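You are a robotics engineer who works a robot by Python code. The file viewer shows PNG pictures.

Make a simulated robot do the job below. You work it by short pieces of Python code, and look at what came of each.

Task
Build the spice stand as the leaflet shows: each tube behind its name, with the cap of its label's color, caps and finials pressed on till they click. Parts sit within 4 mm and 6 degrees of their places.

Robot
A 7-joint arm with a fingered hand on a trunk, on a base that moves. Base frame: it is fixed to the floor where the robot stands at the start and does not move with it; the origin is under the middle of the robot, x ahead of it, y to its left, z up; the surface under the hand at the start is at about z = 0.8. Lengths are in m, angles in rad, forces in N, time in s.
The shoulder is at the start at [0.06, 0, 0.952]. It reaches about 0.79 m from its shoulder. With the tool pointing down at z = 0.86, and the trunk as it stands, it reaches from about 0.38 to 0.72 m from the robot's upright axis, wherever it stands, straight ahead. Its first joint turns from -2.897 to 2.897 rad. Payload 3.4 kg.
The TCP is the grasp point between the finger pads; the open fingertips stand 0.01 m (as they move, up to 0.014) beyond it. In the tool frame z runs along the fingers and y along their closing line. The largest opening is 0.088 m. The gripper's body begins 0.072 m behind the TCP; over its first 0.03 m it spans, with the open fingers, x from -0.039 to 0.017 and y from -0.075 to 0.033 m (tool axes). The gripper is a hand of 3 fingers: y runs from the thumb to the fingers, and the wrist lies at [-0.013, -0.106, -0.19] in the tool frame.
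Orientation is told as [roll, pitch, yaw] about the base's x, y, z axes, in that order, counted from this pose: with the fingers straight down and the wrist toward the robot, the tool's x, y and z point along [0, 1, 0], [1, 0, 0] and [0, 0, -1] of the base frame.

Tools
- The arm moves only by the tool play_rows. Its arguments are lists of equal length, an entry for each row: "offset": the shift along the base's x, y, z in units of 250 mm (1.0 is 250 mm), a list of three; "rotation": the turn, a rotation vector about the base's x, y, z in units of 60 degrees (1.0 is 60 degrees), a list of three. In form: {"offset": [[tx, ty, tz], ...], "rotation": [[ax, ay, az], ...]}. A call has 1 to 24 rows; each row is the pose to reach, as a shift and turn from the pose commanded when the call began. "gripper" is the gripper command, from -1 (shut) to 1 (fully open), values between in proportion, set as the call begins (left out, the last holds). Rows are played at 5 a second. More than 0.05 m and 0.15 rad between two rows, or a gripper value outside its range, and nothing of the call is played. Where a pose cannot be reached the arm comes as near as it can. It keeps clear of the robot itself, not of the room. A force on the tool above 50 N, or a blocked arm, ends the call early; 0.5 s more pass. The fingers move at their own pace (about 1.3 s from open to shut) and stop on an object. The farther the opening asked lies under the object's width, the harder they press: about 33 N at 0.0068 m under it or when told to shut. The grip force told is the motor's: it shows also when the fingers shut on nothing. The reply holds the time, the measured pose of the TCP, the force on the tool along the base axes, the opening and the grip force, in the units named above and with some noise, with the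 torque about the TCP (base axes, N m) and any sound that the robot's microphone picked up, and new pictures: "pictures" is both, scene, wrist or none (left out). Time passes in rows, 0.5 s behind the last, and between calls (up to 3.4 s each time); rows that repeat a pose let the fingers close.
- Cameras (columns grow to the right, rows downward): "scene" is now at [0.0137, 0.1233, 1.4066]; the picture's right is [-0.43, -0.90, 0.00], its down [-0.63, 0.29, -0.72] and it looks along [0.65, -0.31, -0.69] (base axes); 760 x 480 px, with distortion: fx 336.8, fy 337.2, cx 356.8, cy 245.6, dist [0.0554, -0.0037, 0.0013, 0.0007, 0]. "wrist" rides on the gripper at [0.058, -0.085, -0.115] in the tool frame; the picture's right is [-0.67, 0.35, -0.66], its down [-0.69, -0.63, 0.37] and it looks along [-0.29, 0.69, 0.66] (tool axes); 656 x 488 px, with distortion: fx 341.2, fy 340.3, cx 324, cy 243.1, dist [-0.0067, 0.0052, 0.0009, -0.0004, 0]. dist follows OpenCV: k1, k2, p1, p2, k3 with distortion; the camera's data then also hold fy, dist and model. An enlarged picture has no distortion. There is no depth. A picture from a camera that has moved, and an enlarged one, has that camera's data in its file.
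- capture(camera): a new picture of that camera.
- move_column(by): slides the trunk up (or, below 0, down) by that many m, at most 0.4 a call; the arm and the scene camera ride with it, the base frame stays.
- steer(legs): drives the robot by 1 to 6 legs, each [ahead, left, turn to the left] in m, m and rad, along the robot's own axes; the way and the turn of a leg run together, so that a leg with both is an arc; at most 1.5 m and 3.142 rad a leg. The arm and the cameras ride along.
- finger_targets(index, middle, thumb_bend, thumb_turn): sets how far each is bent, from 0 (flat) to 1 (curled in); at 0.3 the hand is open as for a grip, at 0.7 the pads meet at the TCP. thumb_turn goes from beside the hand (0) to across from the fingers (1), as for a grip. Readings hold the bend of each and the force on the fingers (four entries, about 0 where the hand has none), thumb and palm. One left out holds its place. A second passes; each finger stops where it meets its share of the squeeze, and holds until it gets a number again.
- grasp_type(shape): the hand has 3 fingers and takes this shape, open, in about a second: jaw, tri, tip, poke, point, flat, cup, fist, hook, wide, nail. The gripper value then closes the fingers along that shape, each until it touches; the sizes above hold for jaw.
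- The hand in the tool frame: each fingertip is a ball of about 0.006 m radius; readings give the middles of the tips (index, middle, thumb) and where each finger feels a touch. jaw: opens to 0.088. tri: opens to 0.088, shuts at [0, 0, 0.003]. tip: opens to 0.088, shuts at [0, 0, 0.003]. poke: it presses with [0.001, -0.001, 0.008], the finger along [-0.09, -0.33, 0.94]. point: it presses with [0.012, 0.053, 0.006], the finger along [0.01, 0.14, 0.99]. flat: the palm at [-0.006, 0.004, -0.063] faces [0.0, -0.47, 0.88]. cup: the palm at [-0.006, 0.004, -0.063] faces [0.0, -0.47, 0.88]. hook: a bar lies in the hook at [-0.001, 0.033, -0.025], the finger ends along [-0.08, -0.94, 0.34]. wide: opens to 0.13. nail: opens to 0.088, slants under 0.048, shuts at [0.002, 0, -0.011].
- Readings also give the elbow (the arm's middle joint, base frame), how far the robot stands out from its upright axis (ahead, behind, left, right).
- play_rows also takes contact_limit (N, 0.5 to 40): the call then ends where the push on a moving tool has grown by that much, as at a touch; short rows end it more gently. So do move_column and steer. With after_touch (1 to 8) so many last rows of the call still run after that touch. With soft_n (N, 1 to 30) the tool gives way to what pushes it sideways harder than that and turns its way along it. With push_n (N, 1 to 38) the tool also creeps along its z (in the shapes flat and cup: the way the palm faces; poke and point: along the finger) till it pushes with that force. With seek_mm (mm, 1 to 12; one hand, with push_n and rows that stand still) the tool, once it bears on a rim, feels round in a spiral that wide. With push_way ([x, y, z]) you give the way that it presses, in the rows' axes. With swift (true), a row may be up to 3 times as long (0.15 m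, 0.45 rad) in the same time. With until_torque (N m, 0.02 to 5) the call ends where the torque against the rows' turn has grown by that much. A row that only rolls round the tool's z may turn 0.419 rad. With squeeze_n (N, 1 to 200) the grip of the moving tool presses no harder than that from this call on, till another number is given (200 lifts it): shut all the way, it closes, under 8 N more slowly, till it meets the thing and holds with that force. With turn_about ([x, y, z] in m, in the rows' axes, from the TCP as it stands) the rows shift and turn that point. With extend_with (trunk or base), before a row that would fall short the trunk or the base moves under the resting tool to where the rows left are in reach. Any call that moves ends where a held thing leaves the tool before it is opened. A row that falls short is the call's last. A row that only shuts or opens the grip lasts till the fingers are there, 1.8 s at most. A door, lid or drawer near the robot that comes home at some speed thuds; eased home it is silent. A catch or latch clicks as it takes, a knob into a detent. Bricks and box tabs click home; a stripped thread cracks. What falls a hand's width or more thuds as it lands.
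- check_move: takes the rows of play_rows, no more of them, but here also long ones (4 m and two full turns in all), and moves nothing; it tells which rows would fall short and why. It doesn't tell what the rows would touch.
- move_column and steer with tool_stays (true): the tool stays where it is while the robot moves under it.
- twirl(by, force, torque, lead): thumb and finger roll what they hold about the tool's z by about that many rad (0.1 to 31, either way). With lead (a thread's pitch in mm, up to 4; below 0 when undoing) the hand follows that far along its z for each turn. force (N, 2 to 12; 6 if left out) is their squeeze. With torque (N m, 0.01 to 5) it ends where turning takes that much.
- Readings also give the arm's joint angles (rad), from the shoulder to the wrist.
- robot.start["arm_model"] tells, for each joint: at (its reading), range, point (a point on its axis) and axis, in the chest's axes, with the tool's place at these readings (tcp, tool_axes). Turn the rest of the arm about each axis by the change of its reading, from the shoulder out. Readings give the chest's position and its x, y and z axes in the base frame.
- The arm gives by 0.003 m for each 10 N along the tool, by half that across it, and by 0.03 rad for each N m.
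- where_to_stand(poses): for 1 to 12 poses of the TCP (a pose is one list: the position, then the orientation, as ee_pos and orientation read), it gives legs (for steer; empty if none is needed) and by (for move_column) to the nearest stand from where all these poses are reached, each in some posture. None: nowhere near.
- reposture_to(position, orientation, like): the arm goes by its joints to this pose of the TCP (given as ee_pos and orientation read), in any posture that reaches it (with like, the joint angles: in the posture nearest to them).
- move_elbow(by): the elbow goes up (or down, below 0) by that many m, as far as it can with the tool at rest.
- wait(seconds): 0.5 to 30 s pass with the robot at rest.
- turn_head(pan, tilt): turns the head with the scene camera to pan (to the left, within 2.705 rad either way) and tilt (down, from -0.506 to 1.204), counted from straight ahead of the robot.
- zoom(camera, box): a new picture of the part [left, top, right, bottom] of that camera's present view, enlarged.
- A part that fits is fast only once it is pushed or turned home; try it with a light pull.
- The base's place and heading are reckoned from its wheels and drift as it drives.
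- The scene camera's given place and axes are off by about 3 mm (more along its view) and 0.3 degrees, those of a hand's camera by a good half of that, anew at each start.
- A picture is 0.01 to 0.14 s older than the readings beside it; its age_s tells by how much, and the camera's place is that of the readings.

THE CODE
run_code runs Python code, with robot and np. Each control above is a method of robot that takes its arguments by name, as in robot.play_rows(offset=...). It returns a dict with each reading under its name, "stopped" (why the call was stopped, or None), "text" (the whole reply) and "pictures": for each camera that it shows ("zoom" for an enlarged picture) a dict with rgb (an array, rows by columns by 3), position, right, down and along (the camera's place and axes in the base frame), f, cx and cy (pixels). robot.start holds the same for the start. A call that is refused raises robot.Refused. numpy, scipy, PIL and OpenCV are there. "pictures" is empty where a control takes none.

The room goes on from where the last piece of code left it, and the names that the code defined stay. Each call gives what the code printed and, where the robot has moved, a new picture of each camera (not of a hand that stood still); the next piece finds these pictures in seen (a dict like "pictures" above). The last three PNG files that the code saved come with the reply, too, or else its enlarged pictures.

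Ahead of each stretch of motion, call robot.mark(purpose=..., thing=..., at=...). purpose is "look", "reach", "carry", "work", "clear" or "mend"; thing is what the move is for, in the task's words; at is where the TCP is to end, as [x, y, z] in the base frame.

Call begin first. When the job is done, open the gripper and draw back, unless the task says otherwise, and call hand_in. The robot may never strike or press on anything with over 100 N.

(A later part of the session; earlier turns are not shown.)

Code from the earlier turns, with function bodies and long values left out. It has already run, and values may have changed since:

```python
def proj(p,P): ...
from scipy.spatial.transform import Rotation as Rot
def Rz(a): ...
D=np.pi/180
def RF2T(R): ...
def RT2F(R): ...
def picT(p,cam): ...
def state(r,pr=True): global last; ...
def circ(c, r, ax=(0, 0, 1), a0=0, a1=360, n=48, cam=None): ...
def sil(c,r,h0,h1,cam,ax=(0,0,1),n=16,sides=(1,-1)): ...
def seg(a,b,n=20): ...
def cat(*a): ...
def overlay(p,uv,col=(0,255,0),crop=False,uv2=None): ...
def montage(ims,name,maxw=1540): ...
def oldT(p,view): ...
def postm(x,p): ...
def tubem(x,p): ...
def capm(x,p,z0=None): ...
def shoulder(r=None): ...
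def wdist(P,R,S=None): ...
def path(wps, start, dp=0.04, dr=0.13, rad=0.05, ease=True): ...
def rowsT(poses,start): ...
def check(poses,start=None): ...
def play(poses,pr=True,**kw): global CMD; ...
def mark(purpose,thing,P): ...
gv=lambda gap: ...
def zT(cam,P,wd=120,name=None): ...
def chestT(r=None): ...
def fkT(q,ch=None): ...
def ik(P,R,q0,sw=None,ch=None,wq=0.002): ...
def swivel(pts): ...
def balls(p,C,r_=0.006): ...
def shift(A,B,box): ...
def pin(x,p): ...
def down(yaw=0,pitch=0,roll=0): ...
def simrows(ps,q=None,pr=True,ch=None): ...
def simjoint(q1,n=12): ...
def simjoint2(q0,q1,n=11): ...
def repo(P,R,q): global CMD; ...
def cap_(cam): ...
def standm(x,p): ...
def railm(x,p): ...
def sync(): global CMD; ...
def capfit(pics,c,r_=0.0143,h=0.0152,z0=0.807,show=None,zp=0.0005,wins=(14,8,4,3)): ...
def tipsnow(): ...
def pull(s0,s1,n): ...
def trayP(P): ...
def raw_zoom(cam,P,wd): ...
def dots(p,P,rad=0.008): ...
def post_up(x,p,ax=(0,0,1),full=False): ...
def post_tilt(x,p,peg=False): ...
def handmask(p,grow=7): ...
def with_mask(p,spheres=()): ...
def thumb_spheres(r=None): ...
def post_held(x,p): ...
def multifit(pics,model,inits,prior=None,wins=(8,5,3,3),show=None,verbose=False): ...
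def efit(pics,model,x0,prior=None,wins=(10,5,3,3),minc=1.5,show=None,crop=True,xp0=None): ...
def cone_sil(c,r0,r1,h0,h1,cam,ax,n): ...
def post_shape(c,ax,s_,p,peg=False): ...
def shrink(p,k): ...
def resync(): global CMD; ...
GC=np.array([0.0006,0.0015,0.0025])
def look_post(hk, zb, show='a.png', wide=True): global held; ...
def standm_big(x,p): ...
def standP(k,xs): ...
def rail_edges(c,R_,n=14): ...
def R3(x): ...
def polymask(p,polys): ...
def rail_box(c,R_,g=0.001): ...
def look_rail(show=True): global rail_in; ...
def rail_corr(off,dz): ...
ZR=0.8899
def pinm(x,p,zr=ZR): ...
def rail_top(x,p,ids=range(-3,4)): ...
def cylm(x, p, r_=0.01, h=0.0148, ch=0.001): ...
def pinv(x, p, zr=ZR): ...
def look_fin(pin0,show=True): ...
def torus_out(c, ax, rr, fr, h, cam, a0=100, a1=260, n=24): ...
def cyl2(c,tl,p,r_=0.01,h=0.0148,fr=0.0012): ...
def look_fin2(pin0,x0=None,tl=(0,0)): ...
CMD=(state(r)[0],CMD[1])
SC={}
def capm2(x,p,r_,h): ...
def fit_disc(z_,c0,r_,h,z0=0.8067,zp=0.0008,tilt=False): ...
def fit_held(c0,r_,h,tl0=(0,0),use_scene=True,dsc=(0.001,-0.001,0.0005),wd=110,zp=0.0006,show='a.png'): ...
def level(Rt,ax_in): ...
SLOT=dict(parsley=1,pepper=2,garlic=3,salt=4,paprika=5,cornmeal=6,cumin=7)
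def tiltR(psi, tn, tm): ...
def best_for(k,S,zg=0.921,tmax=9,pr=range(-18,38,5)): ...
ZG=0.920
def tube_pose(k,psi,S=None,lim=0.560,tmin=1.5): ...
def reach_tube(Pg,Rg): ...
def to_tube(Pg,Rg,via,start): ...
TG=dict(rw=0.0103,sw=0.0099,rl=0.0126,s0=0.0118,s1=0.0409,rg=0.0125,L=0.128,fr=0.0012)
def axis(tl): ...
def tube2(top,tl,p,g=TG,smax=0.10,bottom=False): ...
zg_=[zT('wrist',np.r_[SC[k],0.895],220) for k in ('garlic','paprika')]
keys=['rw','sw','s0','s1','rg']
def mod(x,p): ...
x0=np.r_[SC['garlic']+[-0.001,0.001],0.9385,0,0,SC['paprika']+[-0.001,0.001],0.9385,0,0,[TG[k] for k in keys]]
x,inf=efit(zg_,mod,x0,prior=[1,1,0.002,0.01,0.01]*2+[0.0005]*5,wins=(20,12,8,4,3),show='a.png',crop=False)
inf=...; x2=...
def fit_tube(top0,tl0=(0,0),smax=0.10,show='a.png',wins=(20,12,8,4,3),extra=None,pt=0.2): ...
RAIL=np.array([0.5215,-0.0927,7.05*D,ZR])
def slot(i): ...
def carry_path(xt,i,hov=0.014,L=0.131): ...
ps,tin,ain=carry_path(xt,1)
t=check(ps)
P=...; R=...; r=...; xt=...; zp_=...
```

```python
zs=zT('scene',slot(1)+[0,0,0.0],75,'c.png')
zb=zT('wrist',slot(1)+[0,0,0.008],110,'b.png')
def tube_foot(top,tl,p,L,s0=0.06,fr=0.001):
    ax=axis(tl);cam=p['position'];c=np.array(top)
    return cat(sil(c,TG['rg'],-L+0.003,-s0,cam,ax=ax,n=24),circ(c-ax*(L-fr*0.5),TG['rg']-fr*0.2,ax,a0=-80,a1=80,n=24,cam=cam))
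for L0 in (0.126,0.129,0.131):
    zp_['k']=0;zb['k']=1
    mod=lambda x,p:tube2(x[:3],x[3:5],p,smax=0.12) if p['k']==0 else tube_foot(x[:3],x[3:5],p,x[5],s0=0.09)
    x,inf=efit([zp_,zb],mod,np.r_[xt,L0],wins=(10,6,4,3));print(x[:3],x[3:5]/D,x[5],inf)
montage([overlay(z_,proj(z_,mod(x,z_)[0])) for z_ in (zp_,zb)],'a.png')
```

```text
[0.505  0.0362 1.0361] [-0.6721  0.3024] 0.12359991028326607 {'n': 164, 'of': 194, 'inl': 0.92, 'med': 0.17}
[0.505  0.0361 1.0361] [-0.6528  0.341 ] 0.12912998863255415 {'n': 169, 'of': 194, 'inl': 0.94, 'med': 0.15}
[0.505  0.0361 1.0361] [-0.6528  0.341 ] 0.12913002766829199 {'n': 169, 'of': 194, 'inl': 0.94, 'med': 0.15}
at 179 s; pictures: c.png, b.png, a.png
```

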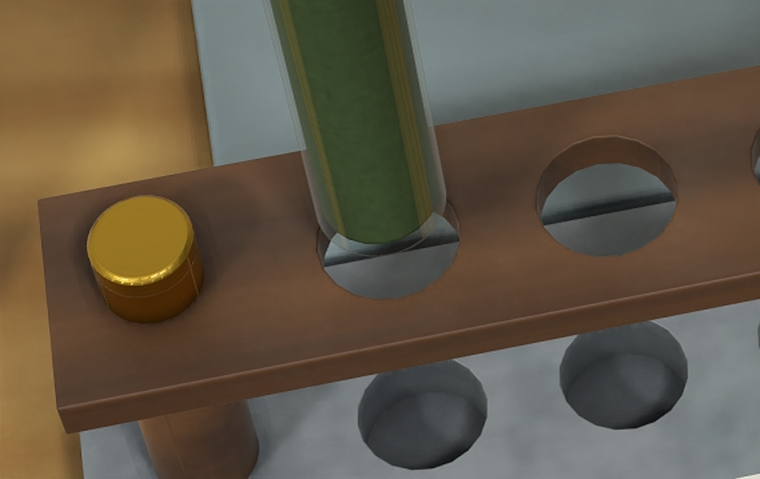

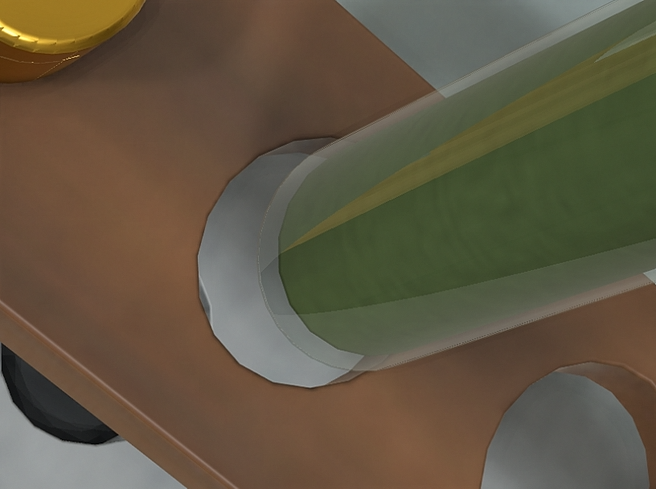

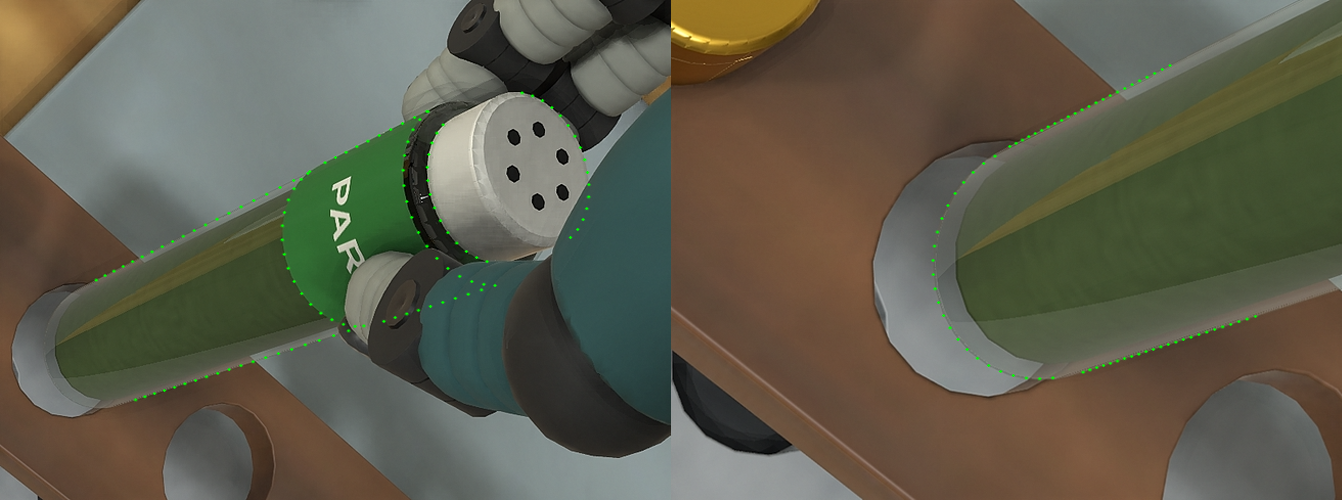

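```python
TG['L']=0.1293
def cyl_pts(top,tl,r_,L): 
    ax=axis(tl);return np.concatenate([circ(np.array(top)-ax*s_,r_,ax,n=24)[0] for s_ in (0,L)])
placed=[]
def others(): return [cyl_pts(np.r_[slot(j)[:2],0.94],(0,0),0.015,0.13) for j in placed]
def base_holes(x,p,ids=range(1,8)): return cat(*[circ(np.r_[x[0],x[1],x[3]]+Rz(x[2])@[0,0.04317*(4-i),0],0.0135,n=32) for i in ids])
def look_slot(i,tin,ain,scene=True,show='a.png'):
    P,R=state(last,False);a=R@ain;top0=P+R@tin;tl0=(-a[1],a[0]);L=TG['L']
    inside=top0[2]-L<ZR
    rb=rail_box(slot(4),Rz(RAIL[2]))
    smax=min(0.12,top0[2]-ZR-0.004)
    zp_=with_mask(zT('wrist',top0-a*min(0.045,smax*0.4),210),thumb_spheres());zp_['k']=0
    zb=with_mask(zT('wrist',slot(i)+[0,0,0.008],130),thumb_spheres());zb['k']=1
    if inside: mod=lambda x,p:tube2(x[:3],x[3:5],p,smax=smax);pics=[zp_]
    else: mod=lambda x,p:tube2(x[:3],x[3:5],p,smax=smax) if p['k']==0 else tube_foot(x[:3],x[3:5],p,L,s0=0.09);pics=[zp_,zb]
    x,inf=efit([zp_],lambda x,p:tube2(x[:3],x[3:5],p,smax=smax),np.r_[top0,tl0],prior=[1,1,0.003,0.2,0.2],wins=(20,12,8,4,3))
    x,inf=efit(pics,mod,x,wins=(6,4,3));ax=axis(x[3:]);foot=x[:3]-ax*L
    print('tube top',x[:3],'tilt',(x[3:]/D).round(2),inf,'foot',foot)
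    tp=[cyl_pts(x[:3],x[3:],0.0132,min(L+0.001,top0[2]-ZR+0.002))]+[cyl_pts(np.r_[slot(j)[:2],0.94],(0,0),0.015,0.05) for j in placed]
    zr=[polymask(with_mask(z_,thumb_spheres()),tp) for z_ in (zb,zT('wrist',slot(i)+[0,0,-0.01],260))]
    y,i2=efit(zr,rail_top,RAIL,prior=[1,1,0.01,0.002],wins=(14,8,4,3))
    hole=np.r_[y[0],y[1],y[3]]+Rz(y[2])@[0,0.04317*(4-i),0]
    at=x[:3]-ax*(x[2]-hole[2])/ax[2]
    print('rail',y[:2],round(y[2]/D,2),round(y[3],4),i2,'hole-axis mm',((hole-at)*1000).round(1)[:2],'foot over rail',round(foot[2]-y[3],4))
    ims=[overlay(z_,proj(z_,mod(x,z_)[0]),uv2=proj(z_,rail_top(y,z_)[0])) for z_ in pics]+[overlay(zr[1],proj(zr[1],rail_top(y,zr[1])[0]))]
    if scene:
        zs=zT('scene',slot(i)+[0,0,-0.005],75)
        xs,i3=efit([zs],lambda u,p:tube_foot(x[:3]+[u[0],u[1],ZR-y[3]],x[3:],p,L,s0=0.09),[0.001,-0.001],wins=(14,8,4,3))
        ys,i4=efit([polymask(zs,[t_+np.r_[xs,0] for t_ in tp])],lambda u,p:rail_top([u[0],u[1],y[2],ZR],p),y[:2]+[0.001,-0.001],wins=(14,8,4,3))
        print(' scene hole-axis mm',((hole[:2]+ys-y[:2]-at[:2]-xs)*1000).round(1),i3,i4)
        ims.append(overlay(zs,proj(zs,tube_foot(x[:3]+np.r_[xs,ZR-y[3]],x[3:],zs,L,s0=0.09)[0]),uv2=proj(zs,rail_top([ys[0],ys[1],y[2],ZR],zs)[0])))
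    if show: montage(ims,show)
    return x,hole,y
xt,hole,y=look_slot(1,tin,ain)
# base holes against rail holes, head camera
zs=zT('scene',slot(4)+[0,0,-0.03],190)
ys,i4=efit([zs],rail_top,RAIL,prior=[1,1,1,1e-4],wins=(10,6,4,3));yb,i5=efit([polymask(zs,[rail_box(slot(4),Rz(RAIL[2]),0.002)])],base_holes,[0.5224,-0.094,7*D,0.8197],prior=[1,1,1,1e-4],wins=(10,6,4,3))
print('scene rail',ys[:2],ys[2]/D,i4,'base',yb[:2],yb[2]/D,i5)
```

```text
tube top [0.505  0.0362 1.0361] tilt [-0.68  0.33] {'n': 168, 'of': 194, 'inl': 0.98, 'med': 0.18} foot [0.5043 0.0346 0.9068]
rail [ 0.523  -0.0941] 6.97 0.8895 {'n': 121, 'of': 448, 'inl': 0.93, 'med': 0.27} hole-axis mm [3.1 0. ] foot over rail 0.0173
 scene hole-axis mm [3.6 0.7] {'n': 72, 'of': 72, 'inl': 0.88, 'med': 0.36} {'n': 51, 'of': 224, 'inl': 0.96, 'med': 0.24}
scene rail [ 0.5228 -0.0936] 6.999410997665788 {'n': 223, 'of': 224, 'inl': 0.91, 'med': 0.2} base [ 0.5231 -0.0934] 6.9100971241175495 {'n': 142, 'of': 224, 'inl': 1.0, 'med': 0.1}
at 179 s; pictures: a.png
```

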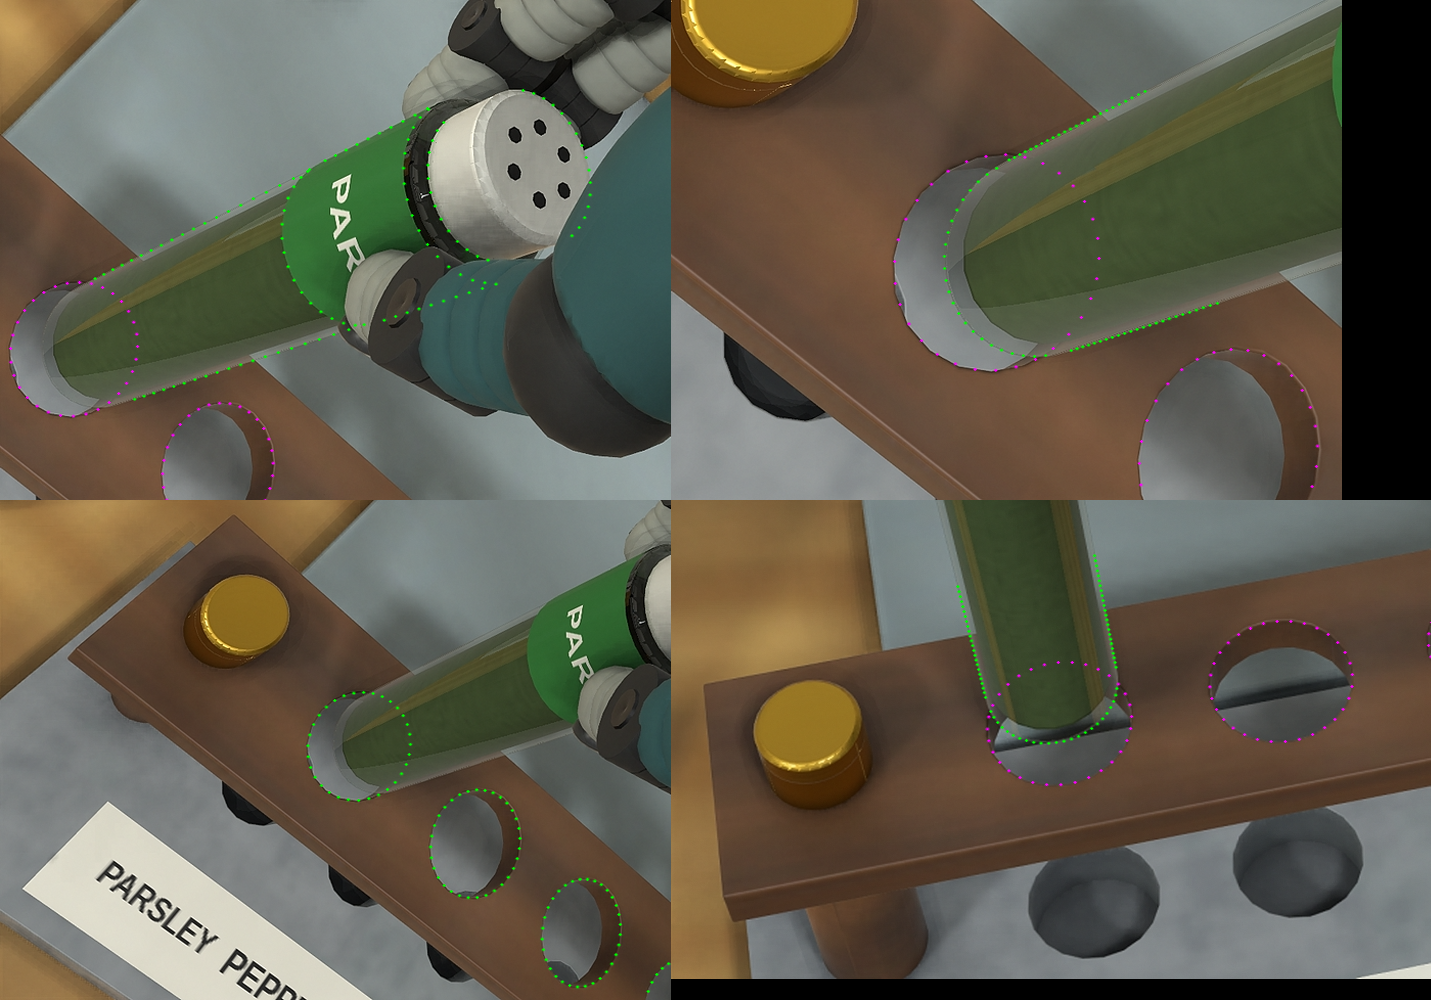

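```python
def corr_pose(xt,hole,dz=0,extra=(0,0)):
    # commanded pose that stands the tube upright on the hole's axis; dz = change of height
    P,R=state(last,False);dR=Rot.from_rotvec([-xt[3],-xt[4],0]).as_matrix();arm=xt[:3]-P
    top=P+dR@arm;sh=np.r_[hole[:2]-top[:2]+extra,dz]
    return CMD[0]+sh,dR@CMD[1],R.T@arm,R.T@axis(xt[3:])
RAIL=np.array([0.5228,-0.0938,7.0*D,ZR])
P2,R2,tin,ain=corr_pose(xt,hole,-0.014,extra=(0.0002,0.0003))
mark('carry','parsley tube',np.r_[slot(1)[:2],0.917])
r=play([(P2+[0,0,0.008],R2),(P2+[0,0,0.002],R2),(P2,R2)])
xt,hole,y=look_slot(1,tin,ain)
```

```text
t 180.0 TCP [0.5075 0.0326 1.0058] rpy [ 0.3 -2.6  9.9] F [-1.4, -0.6, -1.2] M [0.01, 0.0, 0.0] gap 0.0163 grip 15.3 stopped None
  q [1.279, 0.532, 2.218, 2.196, -1.103, 0.981, 1.246] elbow [ 0.252 -0.271  1.24 ] chest [ 0.1339 -0.1702  1.005 ] hd -0.11
   {'touch': [[0.0065, 0.01, 0.0037], [-0.005, 0.0098, 0.0033], [-0.0001, -0.0125, 0.0019]], "joints allow a turn about the tool's z of": [2.443, -3.142]}
  off cmd mm [-0.4 -0.8  0.3] deg [-0.17 -0.3  -0.11]
tube top [0.5078 0.0349 1.0222] tilt [ 0.04 -0.2 ] {'n': 168, 'of': 194, 'inl': 0.96, 'med': 0.21} foot [0.5083 0.035  0.8929]
rail [ 0.523  -0.0939] 7.02 0.8897 {'n': 115, 'of': 448, 'inl': 0.91, 'med': 0.27} hole-axis mm [-1.2 -0.3] foot over rail 0.0031
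 scene hole-axis mm [-3.6 -0.1] {'n': 72, 'of': 72, 'inl': 0.79, 'med': 0.7} {'n': 57, 'of': 224, 'inl': 0.91, 'med': 0.33}
at 180 s; pictures: scene, wrist, a.png
```

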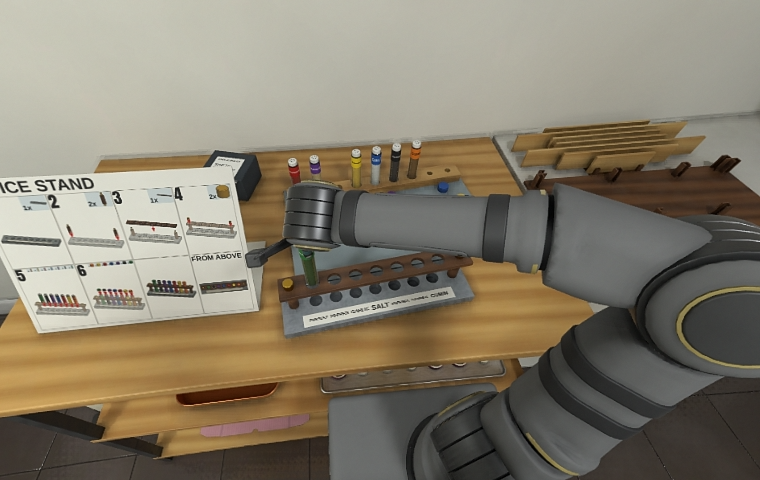

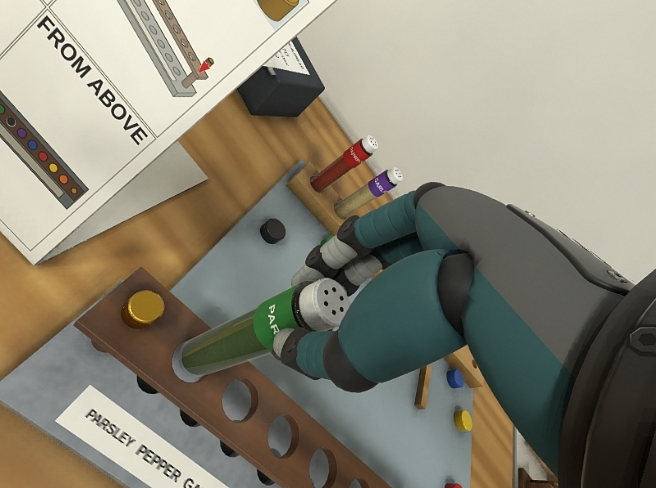

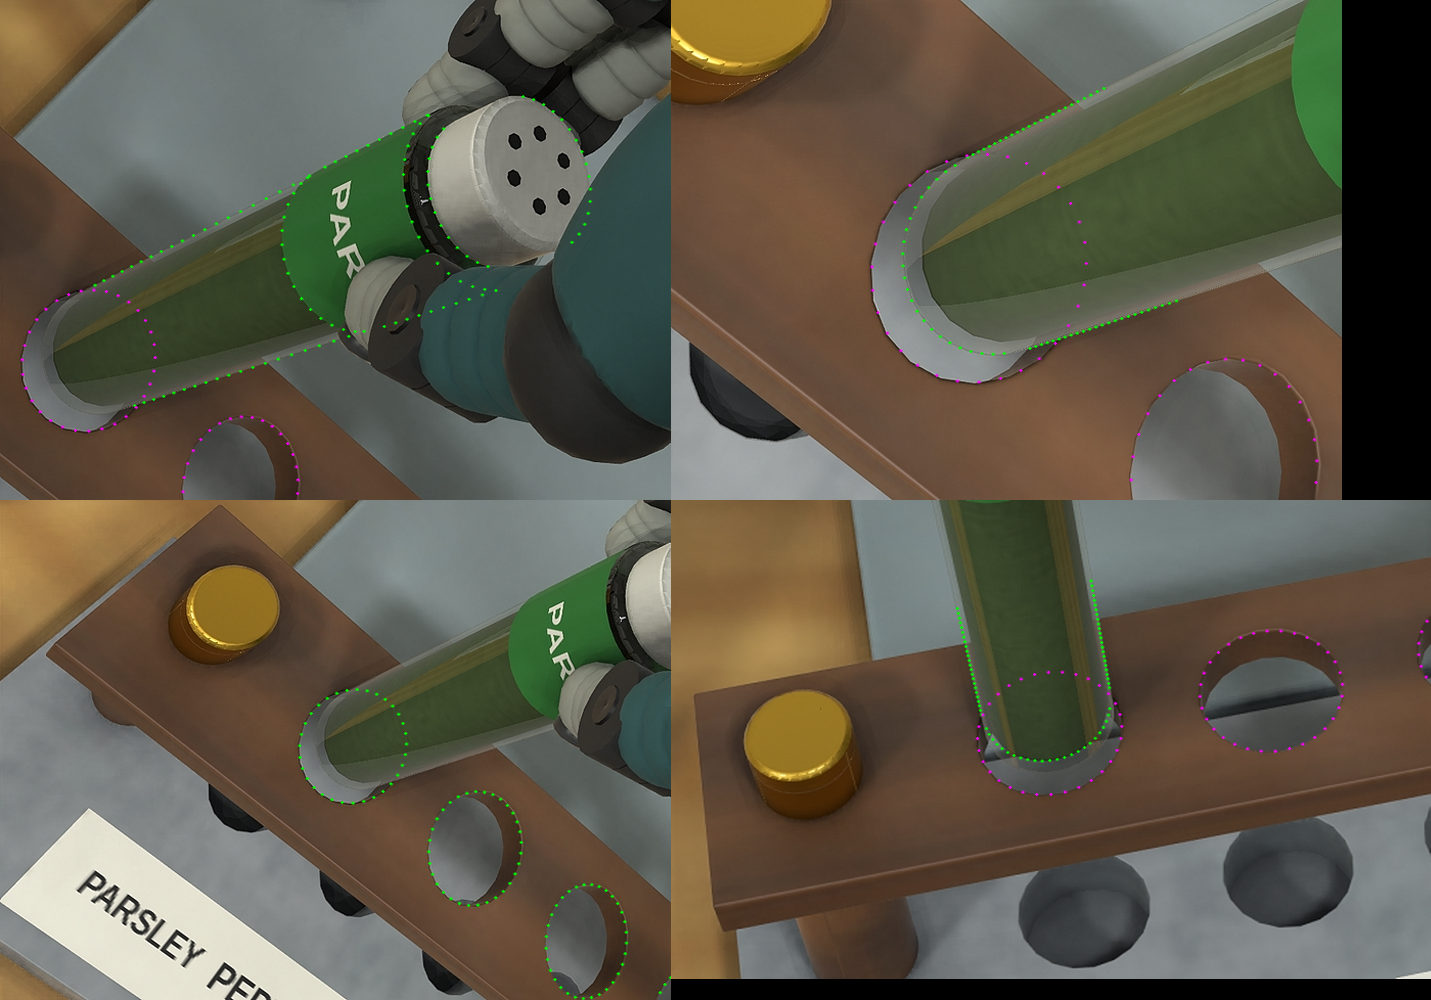

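```python
def sink(P2,R2,depth,lim=3):
    ds=[0.001,0.003,0.007]+list(np.arange(0.012,depth-0.0061,0.005))+[depth-0.006,depth-0.004,depth-0.002,depth]
    ds=[d for i,d in enumerate(ds) if i==0 or d>ds[i-1]+1e-4]
    return play([(P2+[0,0,-d],R2) for d in ds],contact_limit=lim)
P2=CMD[0]+[-0.0009,-0.0002,0];R2=CMD[1];P,R=state(last,False);tin=R.T@(xt[:3]-P);ain=R.T@axis(xt[3:])
mark('carry','parsley tube',P2+[0,0,-0.088])
r=sink(P2,R2,0.088)
xt,hole,y=look_slot(1,tin,ain,scene=False)
zs=zT('scene',slot(1)+[0,0,-0.035],90,'b.png');zb=zT('wrist',slot(1)+[0,0,-0.06],150,'c.png')
```

```text
t 185.1 TCP [0.5071 0.0336 0.9196] rpy [ 0.2 -2.5  9.8] F [0.6, 0.4, 1.0] M [-0.03, 0.01, 0.0] gap 0.0169 grip 15.5 stopped stopped in row 21: the force on the tool changed by as much as was asked; the commanded pose now lies on the row's line, as far along as the tool got
  q [1.232, 0.335, 2.026, 2.365, -1.253, 0.668, 1.497] elbow [ 0.246 -0.228  1.258] chest [ 0.1338 -0.1701  1.005 ] hd -0.11
   {'touch': [[0.0066, 0.01, 0.0032], [-0.0052, 0.0104, 0.0028], [0.0006, -0.0132, 0.0018]], "joints allow a turn about the tool's z of": [3.142, -4.014], 'stopped in row 21': "the force on the tool changed by as much as was asked; the commanded pose now lies on the row's line, as far along as the tool got"}
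  off cmd mm [0. 0. 0.] deg [0. 0. 0.]
tube top [0.5063 0.0354 0.9362] tilt [ 0.61 -0.9 ] {'n': 79, 'of': 122, 'inl': 0.97, 'med': 0.17} foot [0.5083 0.0368 0.8069]
rail [ 0.5228 -0.0934] 7.11 0.8908 {'n': 29, 'of': 448, 'inl': 0.9, 'med': 0.3} hole-axis mm [-0.3 -0.8] foot over rail -0.0839
at 185 s; pictures: scene, wrist, a.png, b.png, c.png
```

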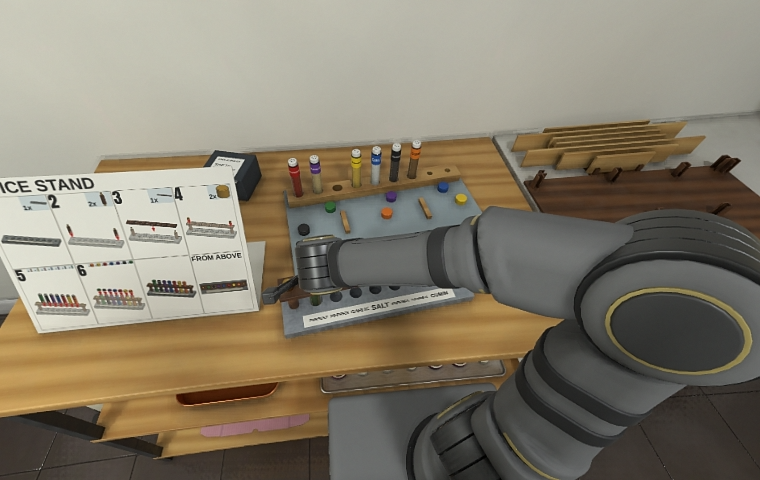

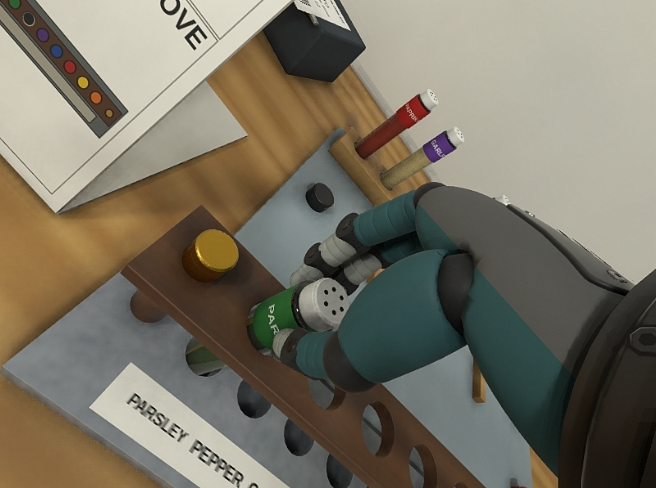

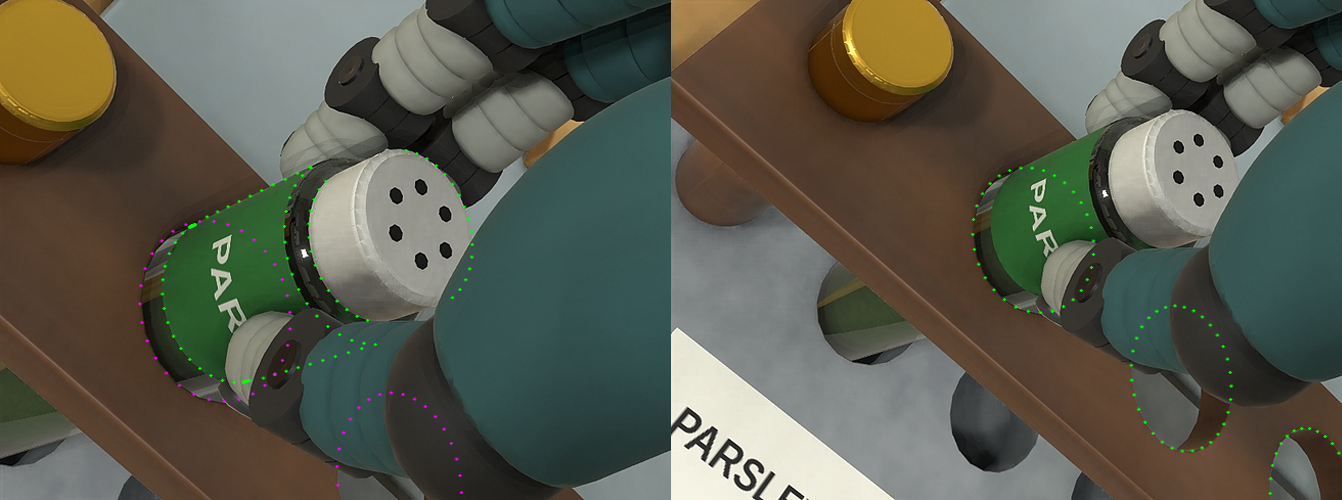

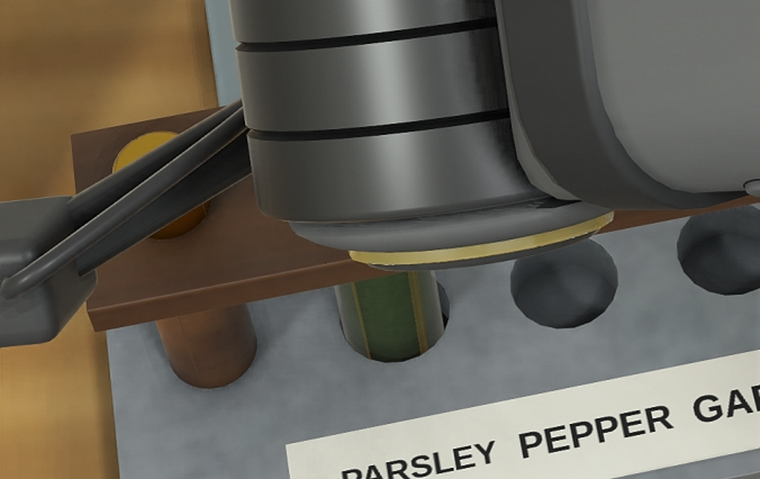

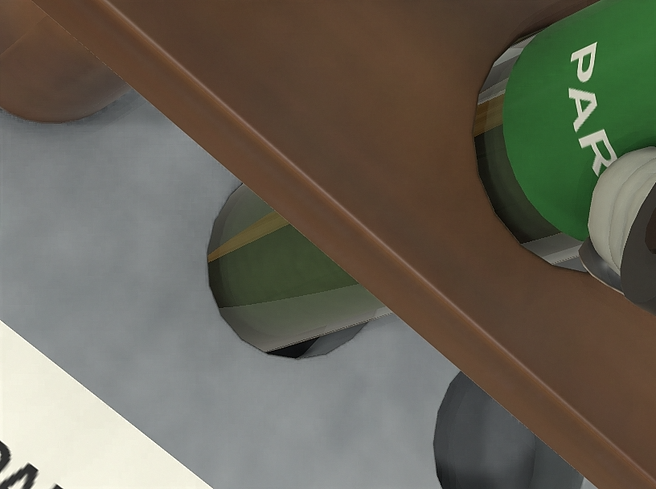

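```python
placed=[1]
CMD=(CMD[0],R2);resync()
def leave(): 
    U=CMD[0]+[0,0,0.0005];Ru=CMD[1];return [(U,Ru),(U+[0,0,0.002],Ru),(U+[0,0,0.014],Ru),(U+[0,0,0.032],Ru)]
def sim_cycle(k,psi,q=None,start=None,lim=0.56):
    Pg,Rg=tube_pose(k,psi,lim=lim);lv=leave() if start is None else [start]
    ps=lv+to_tube(Pg,Rg,[(lv[-1][0]+[0.03,0,0.015],lv[-1][1])],lv[-1]);qs=simrows(ps,q,pr=False);simrows(ps[-1:],qs[-1])
    b=np.r_[slot(SLOT[k])[:2],ZG-0.002]-Rg@GC
    p2=path([(Pg+[0,0,0.028],Rg),(Pg+[-0.1,0,0.09],Rg),(b+[0,0,0.1],Rg)],(Pg,Rg),dp=0.04);q2=simrows(p2,qs[-1],pr=False)
    q3=simrows(path([(b,Rg)],p2[-1],dp=0.025,ease=False),q2[-1]);return q3[-1],(b,Rg)
for psi in (-15,-5,5): q_,e_=sim_cycle('pepper',psi)
q_,e_=sim_cycle('pepper',-8)
for psi in (-35,-25): sim_cycle('salt',psi,q_,e_)
```

```text
resync mm [-0.1  0.3 -1. ]
pepper psi -15 tilt 4.0 far 0.559 near 0.282
[ 0.858 -0.188  0.922] [ 0.38  1.16  1.07  0.79 -1.36  0.94  0.7 ] elb [ 0.433 -0.235  1.094] sw -55 err 0.0
[ 0.511 -0.008  0.995] [ 1.35  0.45  2.27  2.23 -1.13  1.16  1.65] elb [ 0.24  -0.257  1.249] sw -24 err 0.0
[ 0.511 -0.008  0.97 ] [ 1.35  0.41  2.22  2.28 -1.15  1.08  1.71] elb [ 0.239 -0.247  1.253] sw -21 err 0.0
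[ 0.511 -0.008  0.945] [ 1.34  0.35  2.17  2.33 -1.17  0.99  1.77] elb [ 0.238 -0.232  1.257] sw -18 err 0.0
[ 0.511 -0.008  0.92 ] [ 1.32  0.26  2.12  2.37 -1.19  0.89  1.84] elb [ 0.234 -0.211  1.262] sw -13 err 0.0
pepper psi -5 tilt 4.0 far 0.559 near 0.27
[ 0.858 -0.189  0.922] [ 0.44  1.19  1.15  0.8  -1.3   0.9   0.46] elb [ 0.431 -0.247  1.089] sw -59 err 0.0
[ 0.511 -0.009  0.995] [ 1.42  0.52  2.3   2.27 -1.15  1.07  1.48] elb [ 0.236 -0.275  1.243] sw -27 err 0.0
[ 0.511 -0.009  0.97 ] [ 1.42  0.48  2.26  2.33 -1.19  0.99  1.55] elb [ 0.235 -0.266  1.246] sw -24 err 0.0
[ 0.511 -0.009  0.945] [ 1.41  0.42  2.22  2.38 -1.23  0.9   1.62] elb [ 0.235 -0.253  1.252] sw -21 err 0.0
[ 0.511 -0.009  0.92 ] [ 1.4   0.34  2.16  2.42 -1.27  0.8   1.71] elb [ 0.234 -0.233  1.257] sw -17 err 0.0
pepper psi 5 tilt 5.0 far 0.558 near 0.258
[ 0.858 -0.189  0.922] [ 0.49  1.23  1.24  0.8  -1.25  0.87  0.22] elb [ 0.429 -0.259  1.082] sw -65 err 0.0
[ 0.511 -0.009  0.995] [ 1.48  0.59  2.32  2.32 -1.18  0.97  1.32] elb [ 0.231 -0.293  1.235] sw -30 err 0.0
[ 0.511 -0.009  0.97 ] [ 1.48  0.55  2.28  2.37 -1.23  0.89  1.39] elb [ 0.231 -0.284  1.239] sw -27 err 0.0
[ 0.511 -0.009  0.945] [ 1.48  0.49  2.24  2.42 -1.29  0.81  1.48] elb [ 0.231 -0.271  1.245] sw -24 err 0.0
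[ 0.511 -0.009  0.92 ] [ 1.47  0.41  2.19  2.46 -1.36  0.71  1.58] elb [ 0.231 -0.252  1.252] sw -20 err 0.0
pepper psi -8 tilt 4.0 far 0.558 near 0.273
[ 0.858 -0.189  0.922] [ 0.42  1.18  1.12  0.8  -1.32  0.91  0.54] elb [ 0.431 -0.244  1.091] sw -58 err 0.0
[ 0.511 -0.008  0.995] [ 1.4   0.5   2.3   2.26 -1.15  1.1   1.53] elb [ 0.237 -0.27   1.245] sw -26 err 0.0
[ 0.511 -0.008  0.97 ] [ 1.4   0.46  2.25  2.32 -1.18  1.02  1.6 ] elb [ 0.237 -0.26   1.248] sw -23 err 0.0
[ 0.511 -0.008  0.945] [ 1.39  0.4   2.21  2.36 -1.22  0.93  1.67] elb [ 0.236 -0.247  1.253] sw -20 err 0.0
[ 0.511 -0.008  0.92 ] [ 1.38  0.31  2.16  2.4  -1.25  0.83  1.75] elb [ 0.234 -0.227  1.259] sw -16 err 0.0
salt psi -35 tilt 7.0 far 0.559 near 0.262
[ 0.85  -0.136  0.922] [ 2.74 -1.04  2.54  0.78  0.04  0.81  0.84] elb [ 0.422 -0.096  1.113] sw 30 err 0.0
[ 0.521 -0.093  0.995] [ 1.88  0.42  2.55  2.31 -1.06  1.14  1.77] elb [ 0.188 -0.253  1.255] sw -16 err 0.0
[ 0.521 -0.093  0.97 ] [ 1.88  0.38  2.52  2.36 -1.09  1.06  1.84] elb [ 0.191 -0.243  1.258] sw -14 err 0.0
[ 0.521 -0.093  0.945] [ 1.89  0.32  2.5   2.41 -1.13  0.99  1.91] elb [ 0.196 -0.23   1.261] sw -12 err 0.0
[ 0.521 -0.093  0.92 ] [ 1.89  0.25  2.48  2.45 -1.16  0.9   1.99] elb [ 0.202 -0.213  1.264] sw -9 err 0.0
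salt psi -25 tilt 4.5 far 0.559 near 0.256
[ 0.85  -0.136  0.922] [ 2.78 -1.02  2.57  0.8   0.16  0.77  0.56] elb [ 0.422 -0.105  1.118] sw 28 err 0.0
[ 0.521 -0.094  0.995] [ 1.92  0.47  2.55  2.32 -1.04  1.05  1.55] elb [ 0.18  -0.264  1.25 ] sw -18 err 0.0
[ 0.521 -0.094  0.97 ] [ 1.93  0.43  2.52  2.38 -1.08  0.97  1.62] elb [ 0.183 -0.255  1.254] sw -16 err 0.0
[ 0.521 -0.094  0.945] [ 1.94  0.38  2.5   2.43 -1.13  0.89  1.7 ] elb [ 0.188 -0.243  1.258] sw -14 err 0.0
[ 0.521 -0.094  0.92 ] [ 1.95  0.3   2.48  2.47 -1.18  0.8   1.79] elb [ 0.194 -0.227  1.262] sw -11 err 0.0
at 185 s; pictures: scene, wrist
```

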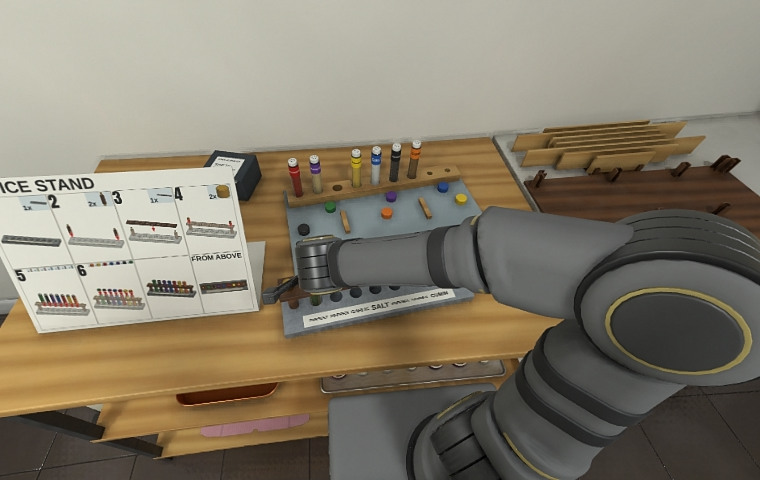

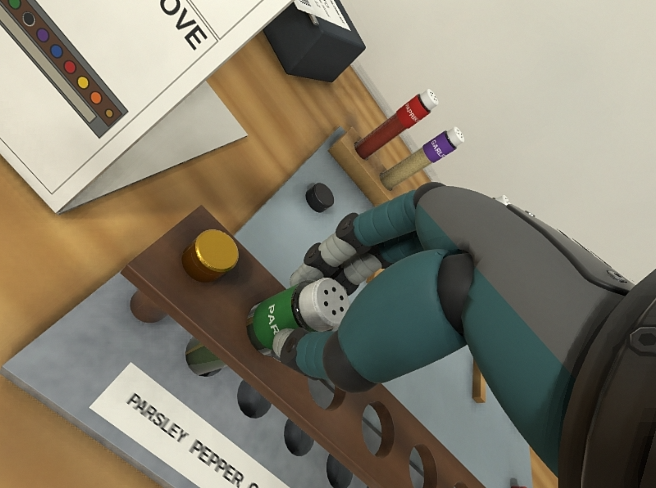

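```python
def go_tube(k,psi,prev,lim=0.56,via=None):
    Pg,Rg=tube_pose(k,psi,lim=lim);lv=leave()
    ps=to_tube(Pg,Rg,[(lv[-1][0]+[0.035,0,0.014],lv[-1][1])]+(via or []),lv[-1])
    t=check(lv+ps)
    if 'every row is in reach' not in t: return None
    mark('clear',prev+' tube',lv[-1][0]);r=play(lv,pr=False,gripper=gv(0.042));print('left',r['force'],r['stopped'],r.get('heard'),r['finger_gap'])
    if r['stopped']: return None
    mark('reach',k+' tube',Pg);r=play(ps)
    x2,_=fit_tube(np.r_[SC[k],0.9375],pt=0.01);P,R=state(last,False)
    print('grip point in tool - GC mm',((R.T@(x2[:3]-[0,0,0.0185]-P)-GC)*1000).round(1));return x2
x2=go_tube('pepper',-8,'parsley')
```

```text
pepper psi -8 tilt 4.0 far 0.558 near 0.273
check: every row is in reach
left [-0.5, 1.0, 0.2] None None 0.0409
t 190.9 TCP [ 0.8581 -0.1882  0.9217] rpy [ 0.3 -3.9 -8.1] F [0.1, -0.2, -0.4] M [0.02, -0.01, 0.0] gap 0.0409 grip 0.0 stopped None
  q [0.403, 1.164, 1.073, 0.78, -1.267, 0.897, 0.522] elbow [ 0.429 -0.24   1.098] chest [ 0.1341 -0.1708  1.0051] hd -0.11
   {"joints allow a turn about the tool's z of": [0.524, -0.524]}
  off cmd mm [ 0.3  0.4 -0.7] deg [-0.26  0.1  -0.12]
tube top [ 0.8594 -0.1879  0.937 ] tilt [-0.04 -0.09] {'n': 108, 'of': 122, 'inl': 0.99, 'med': 0.14} top in tool [ 0.0006  0.0022 -0.0152]
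grip point in tool - GC mm [-0.1 -0.5  0.8]
at 191 s; pictures: scene, wrist, a.png
```

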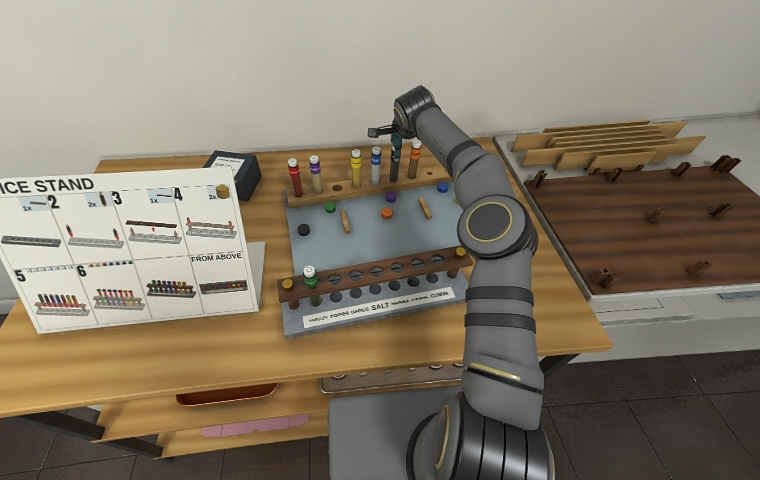

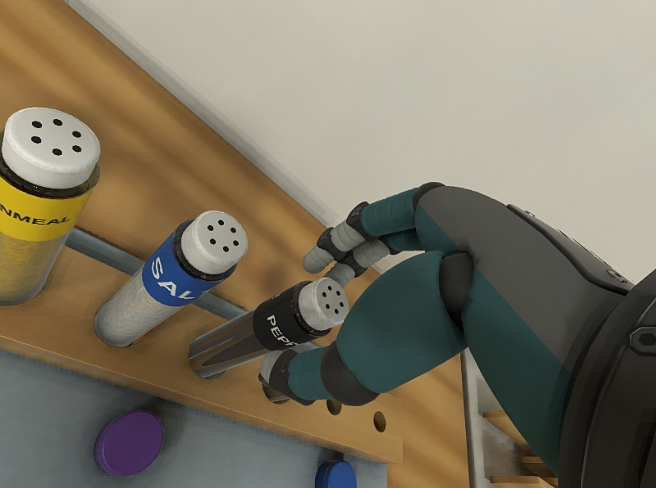

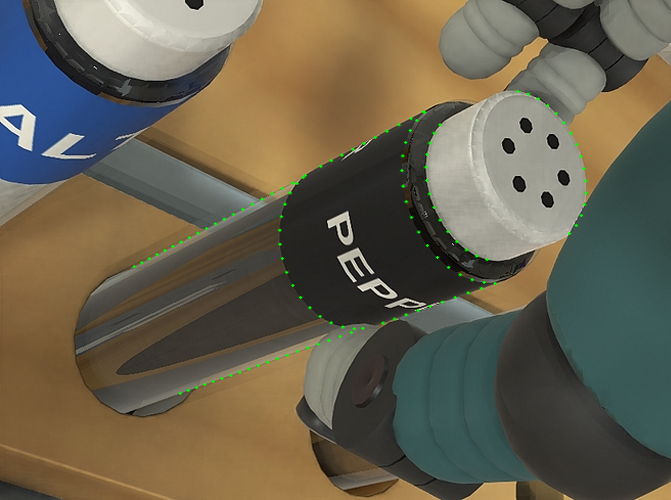

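```python
def take_and_carry(k,x2,hov=0.010):
    global tin,ain,xt,hole,y
    i=SLOT[k];mark('reach',k+' tube',CMD[0])
    r=play([CMD],pr=False,gripper=-1,squeeze_n=15);print('grip',r['finger_gap'],r['finger_force'],r['finger forces'],r['force'])
    xt,_=fit_tube(x2[:3],show=None)
    if not(0.012<r['finger_gap']<0.024) or np.abs(xt[3:]).max()>3*D: return False
    ps,tin,ain=carry_path(xt,i,hov=hov,L=TG['L'])
    qs=simrows(ps,pr=False);print('end q',qs[-1].round(2),'max dq',np.abs(np.diff(qs,axis=0)).max().round(2))
    if 'every row is in reach' not in check(ps): return False
    mark('carry',k+' tube',np.r_[slot(i)[:2],0.919]);r=play(ps)
    xt,hole,y=look_slot(i,tin,ain,scene=False);return True
take_and_carry('pepper',x2)
```

```text
grip 0.0181 10.3 [4.9, 5.8, 0.0, 0.1, 10.6, 0.1] [1.0, 0.5, -0.2]
tube top [ 0.8585 -0.1873  0.9371] tilt [-0.19 -0.47] {'n': 98, 'of': 122, 'inl': 1.0, 'med': 0.14} top in tool [ 0.0013  0.0011 -0.0157]
end q [ 1.35  0.54  2.28  2.21 -1.14  1.18  1.49] max dq 0.27
check: every row is in reach
t 196.2 TCP [ 0.5123 -0.0089  1.0132] rpy [ 0.3 -3.6 -8.1] F [0.3, 0.1, -0.8] M [0.0, 0.01, 0.03] gap 0.0156 grip 14.3 stopped None
  q [1.412, 0.51, 2.323, 2.206, -1.108, 1.145, 1.471] elbow [ 0.239 -0.272  1.243] chest [ 0.1326 -0.1697  1.0057] hd -0.11
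   {'touch': [[0.006, 0.0105, 0.0034], [-0.0061, 0.0093, 0.0047], [-0.0002, -0.0133, 0.0032]], "joints allow a turn about the tool's z of": [2.443, -3.491]}
  off cmd mm [ 0.3  0.3 -0.2] deg [-0.15 -0.18 -0.06]
tube top [ 0.5123 -0.0061  1.0292] tilt [0.53 0.06] {'n': 176, 'of': 194, 'inl': 0.93, 'med': 0.21} foot [ 0.5122 -0.0049  0.8999]
rail [ 0.5233 -0.0935] 7.01 0.8893 {'n': 107, 'of': 448, 'inl': 0.9, 'med': 0.28} hole-axis mm [ 0.6 -3. ] foot over rail 0.0106
at 196 s; pictures: scene, wrist, a.png
```

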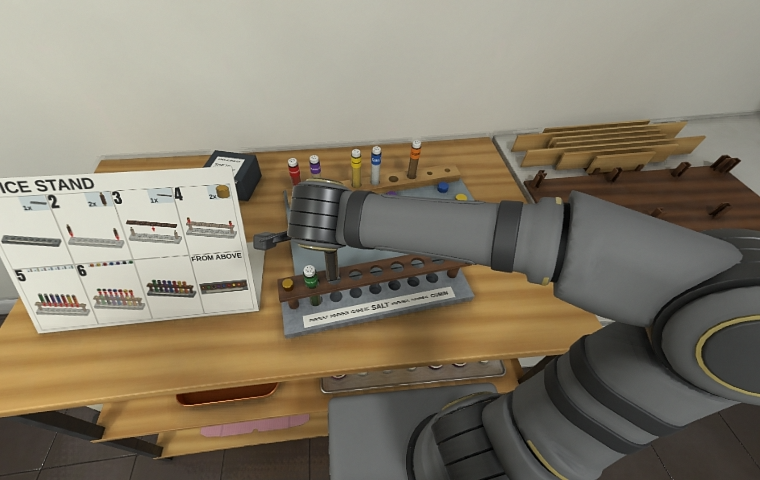

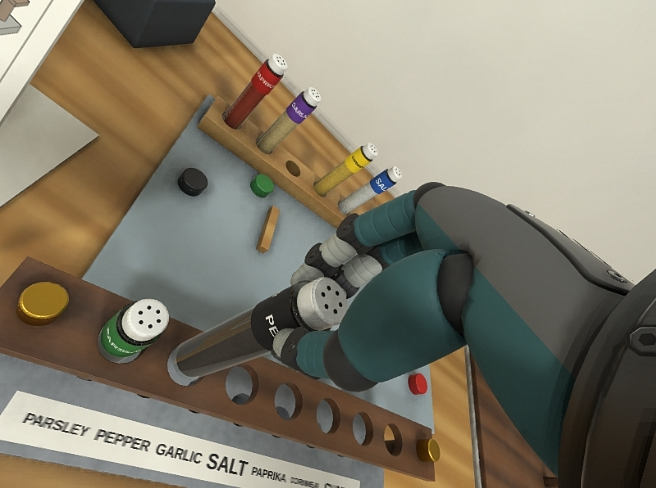

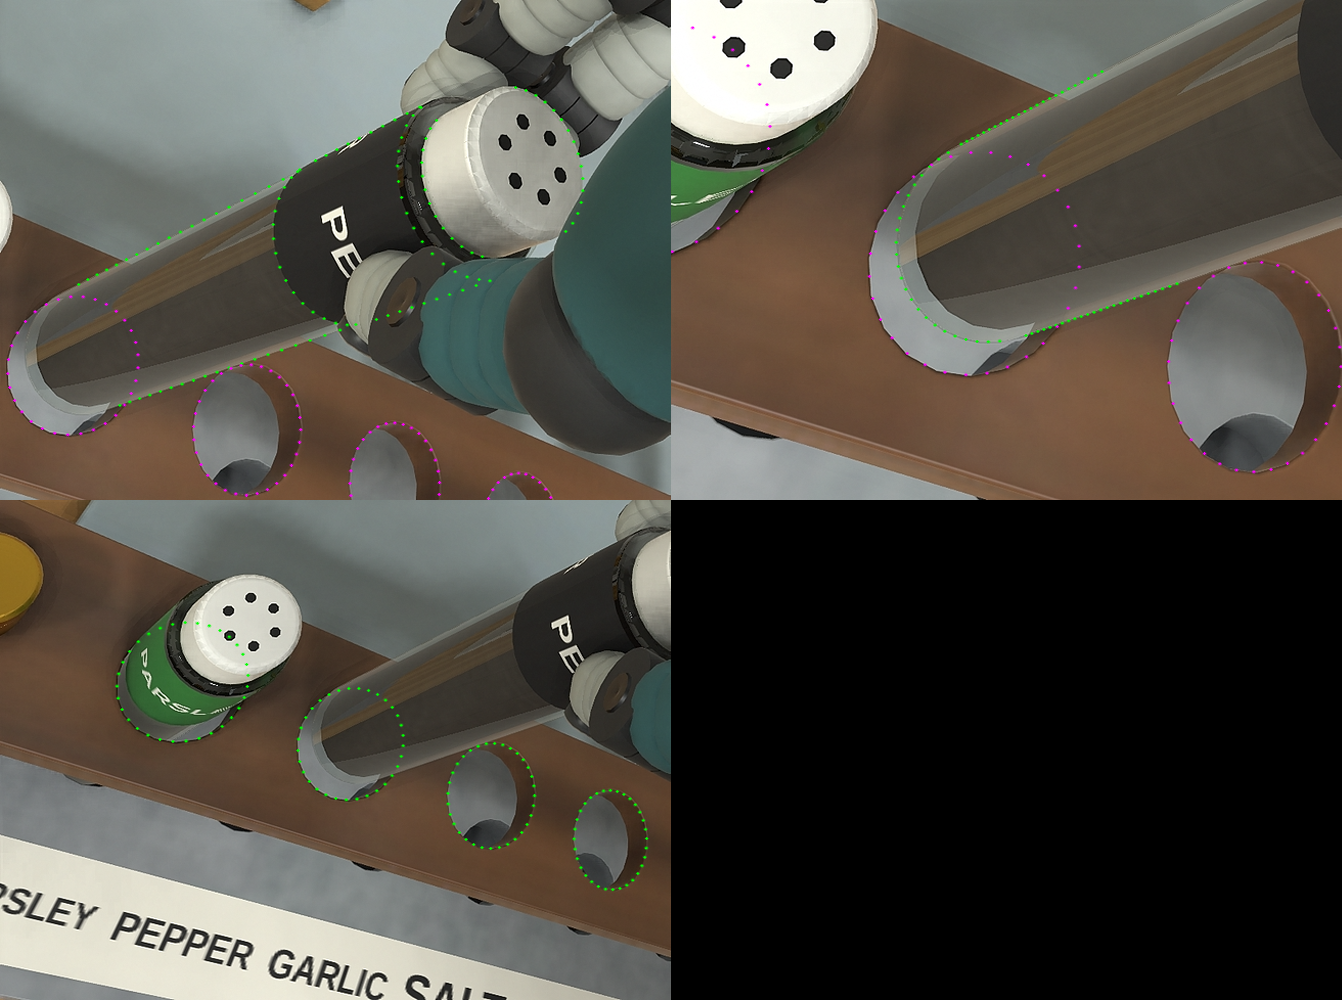

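```python
def put_tube(k,extra=(0,0)):
    global tin,ain,xt,hole,y,CMD
    i=SLOT[k];h=xt[2]-TG['L']-hole[2]
    P2,R2,tin,ain=corr_pose(xt,hole,0,extra=extra);depth=h+0.0855
    ds=[0.002,0.005,h-0.001,h+0.003]+list(np.arange(h+0.008,depth-0.0061,0.005))+[depth-0.005,depth-0.0025,depth]
    mark('carry',k+' tube',P2+[0,0,-depth])
    r=play([(P2+[0,0,-d],R2) for d in ds],pr=False,contact_limit=3)
    P,R=state(r,False);print(P,r['force'],r['stopped'],r.get('heard'),r['joint angles'])
    CMD=(CMD[0],R2)
    if r['stopped']: resync()
    xt,hole,y=look_slot(i,tin,ain,scene=False);zT('wrist',slot(i)+[0,0,-0.06],150,'c.png')
put_tube('pepper',(0,-0.0003))
```

```text
[ 0.512  -0.0115  0.9203] [-0.4, -0.4, -0.1] stopped in row 22: the force on the tool changed by as much as was asked; the commanded pose now lies on the row's line, as far along as the tool got None [1.363, 0.316, 2.131, 2.391, -1.241, 0.84, 1.721]
resync mm [ 1.   0.4 -0.8]
tube top [ 0.513  -0.0089  0.9357] tilt [ 1.48 -0.82] {'n': 85, 'of': 122, 'inl': 0.95, 'med': 0.21} foot [ 0.5149 -0.0055  0.8064]
rail [ 0.5246 -0.0938] 7.12 0.8888 {'n': 23, 'of': 448, 'inl': 0.87, 'med': 0.25} hole-axis mm [ 0.2 -0.5] foot over rail -0.0823
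at 201 s; pictures: scene, wrist, a.png, c.png
```

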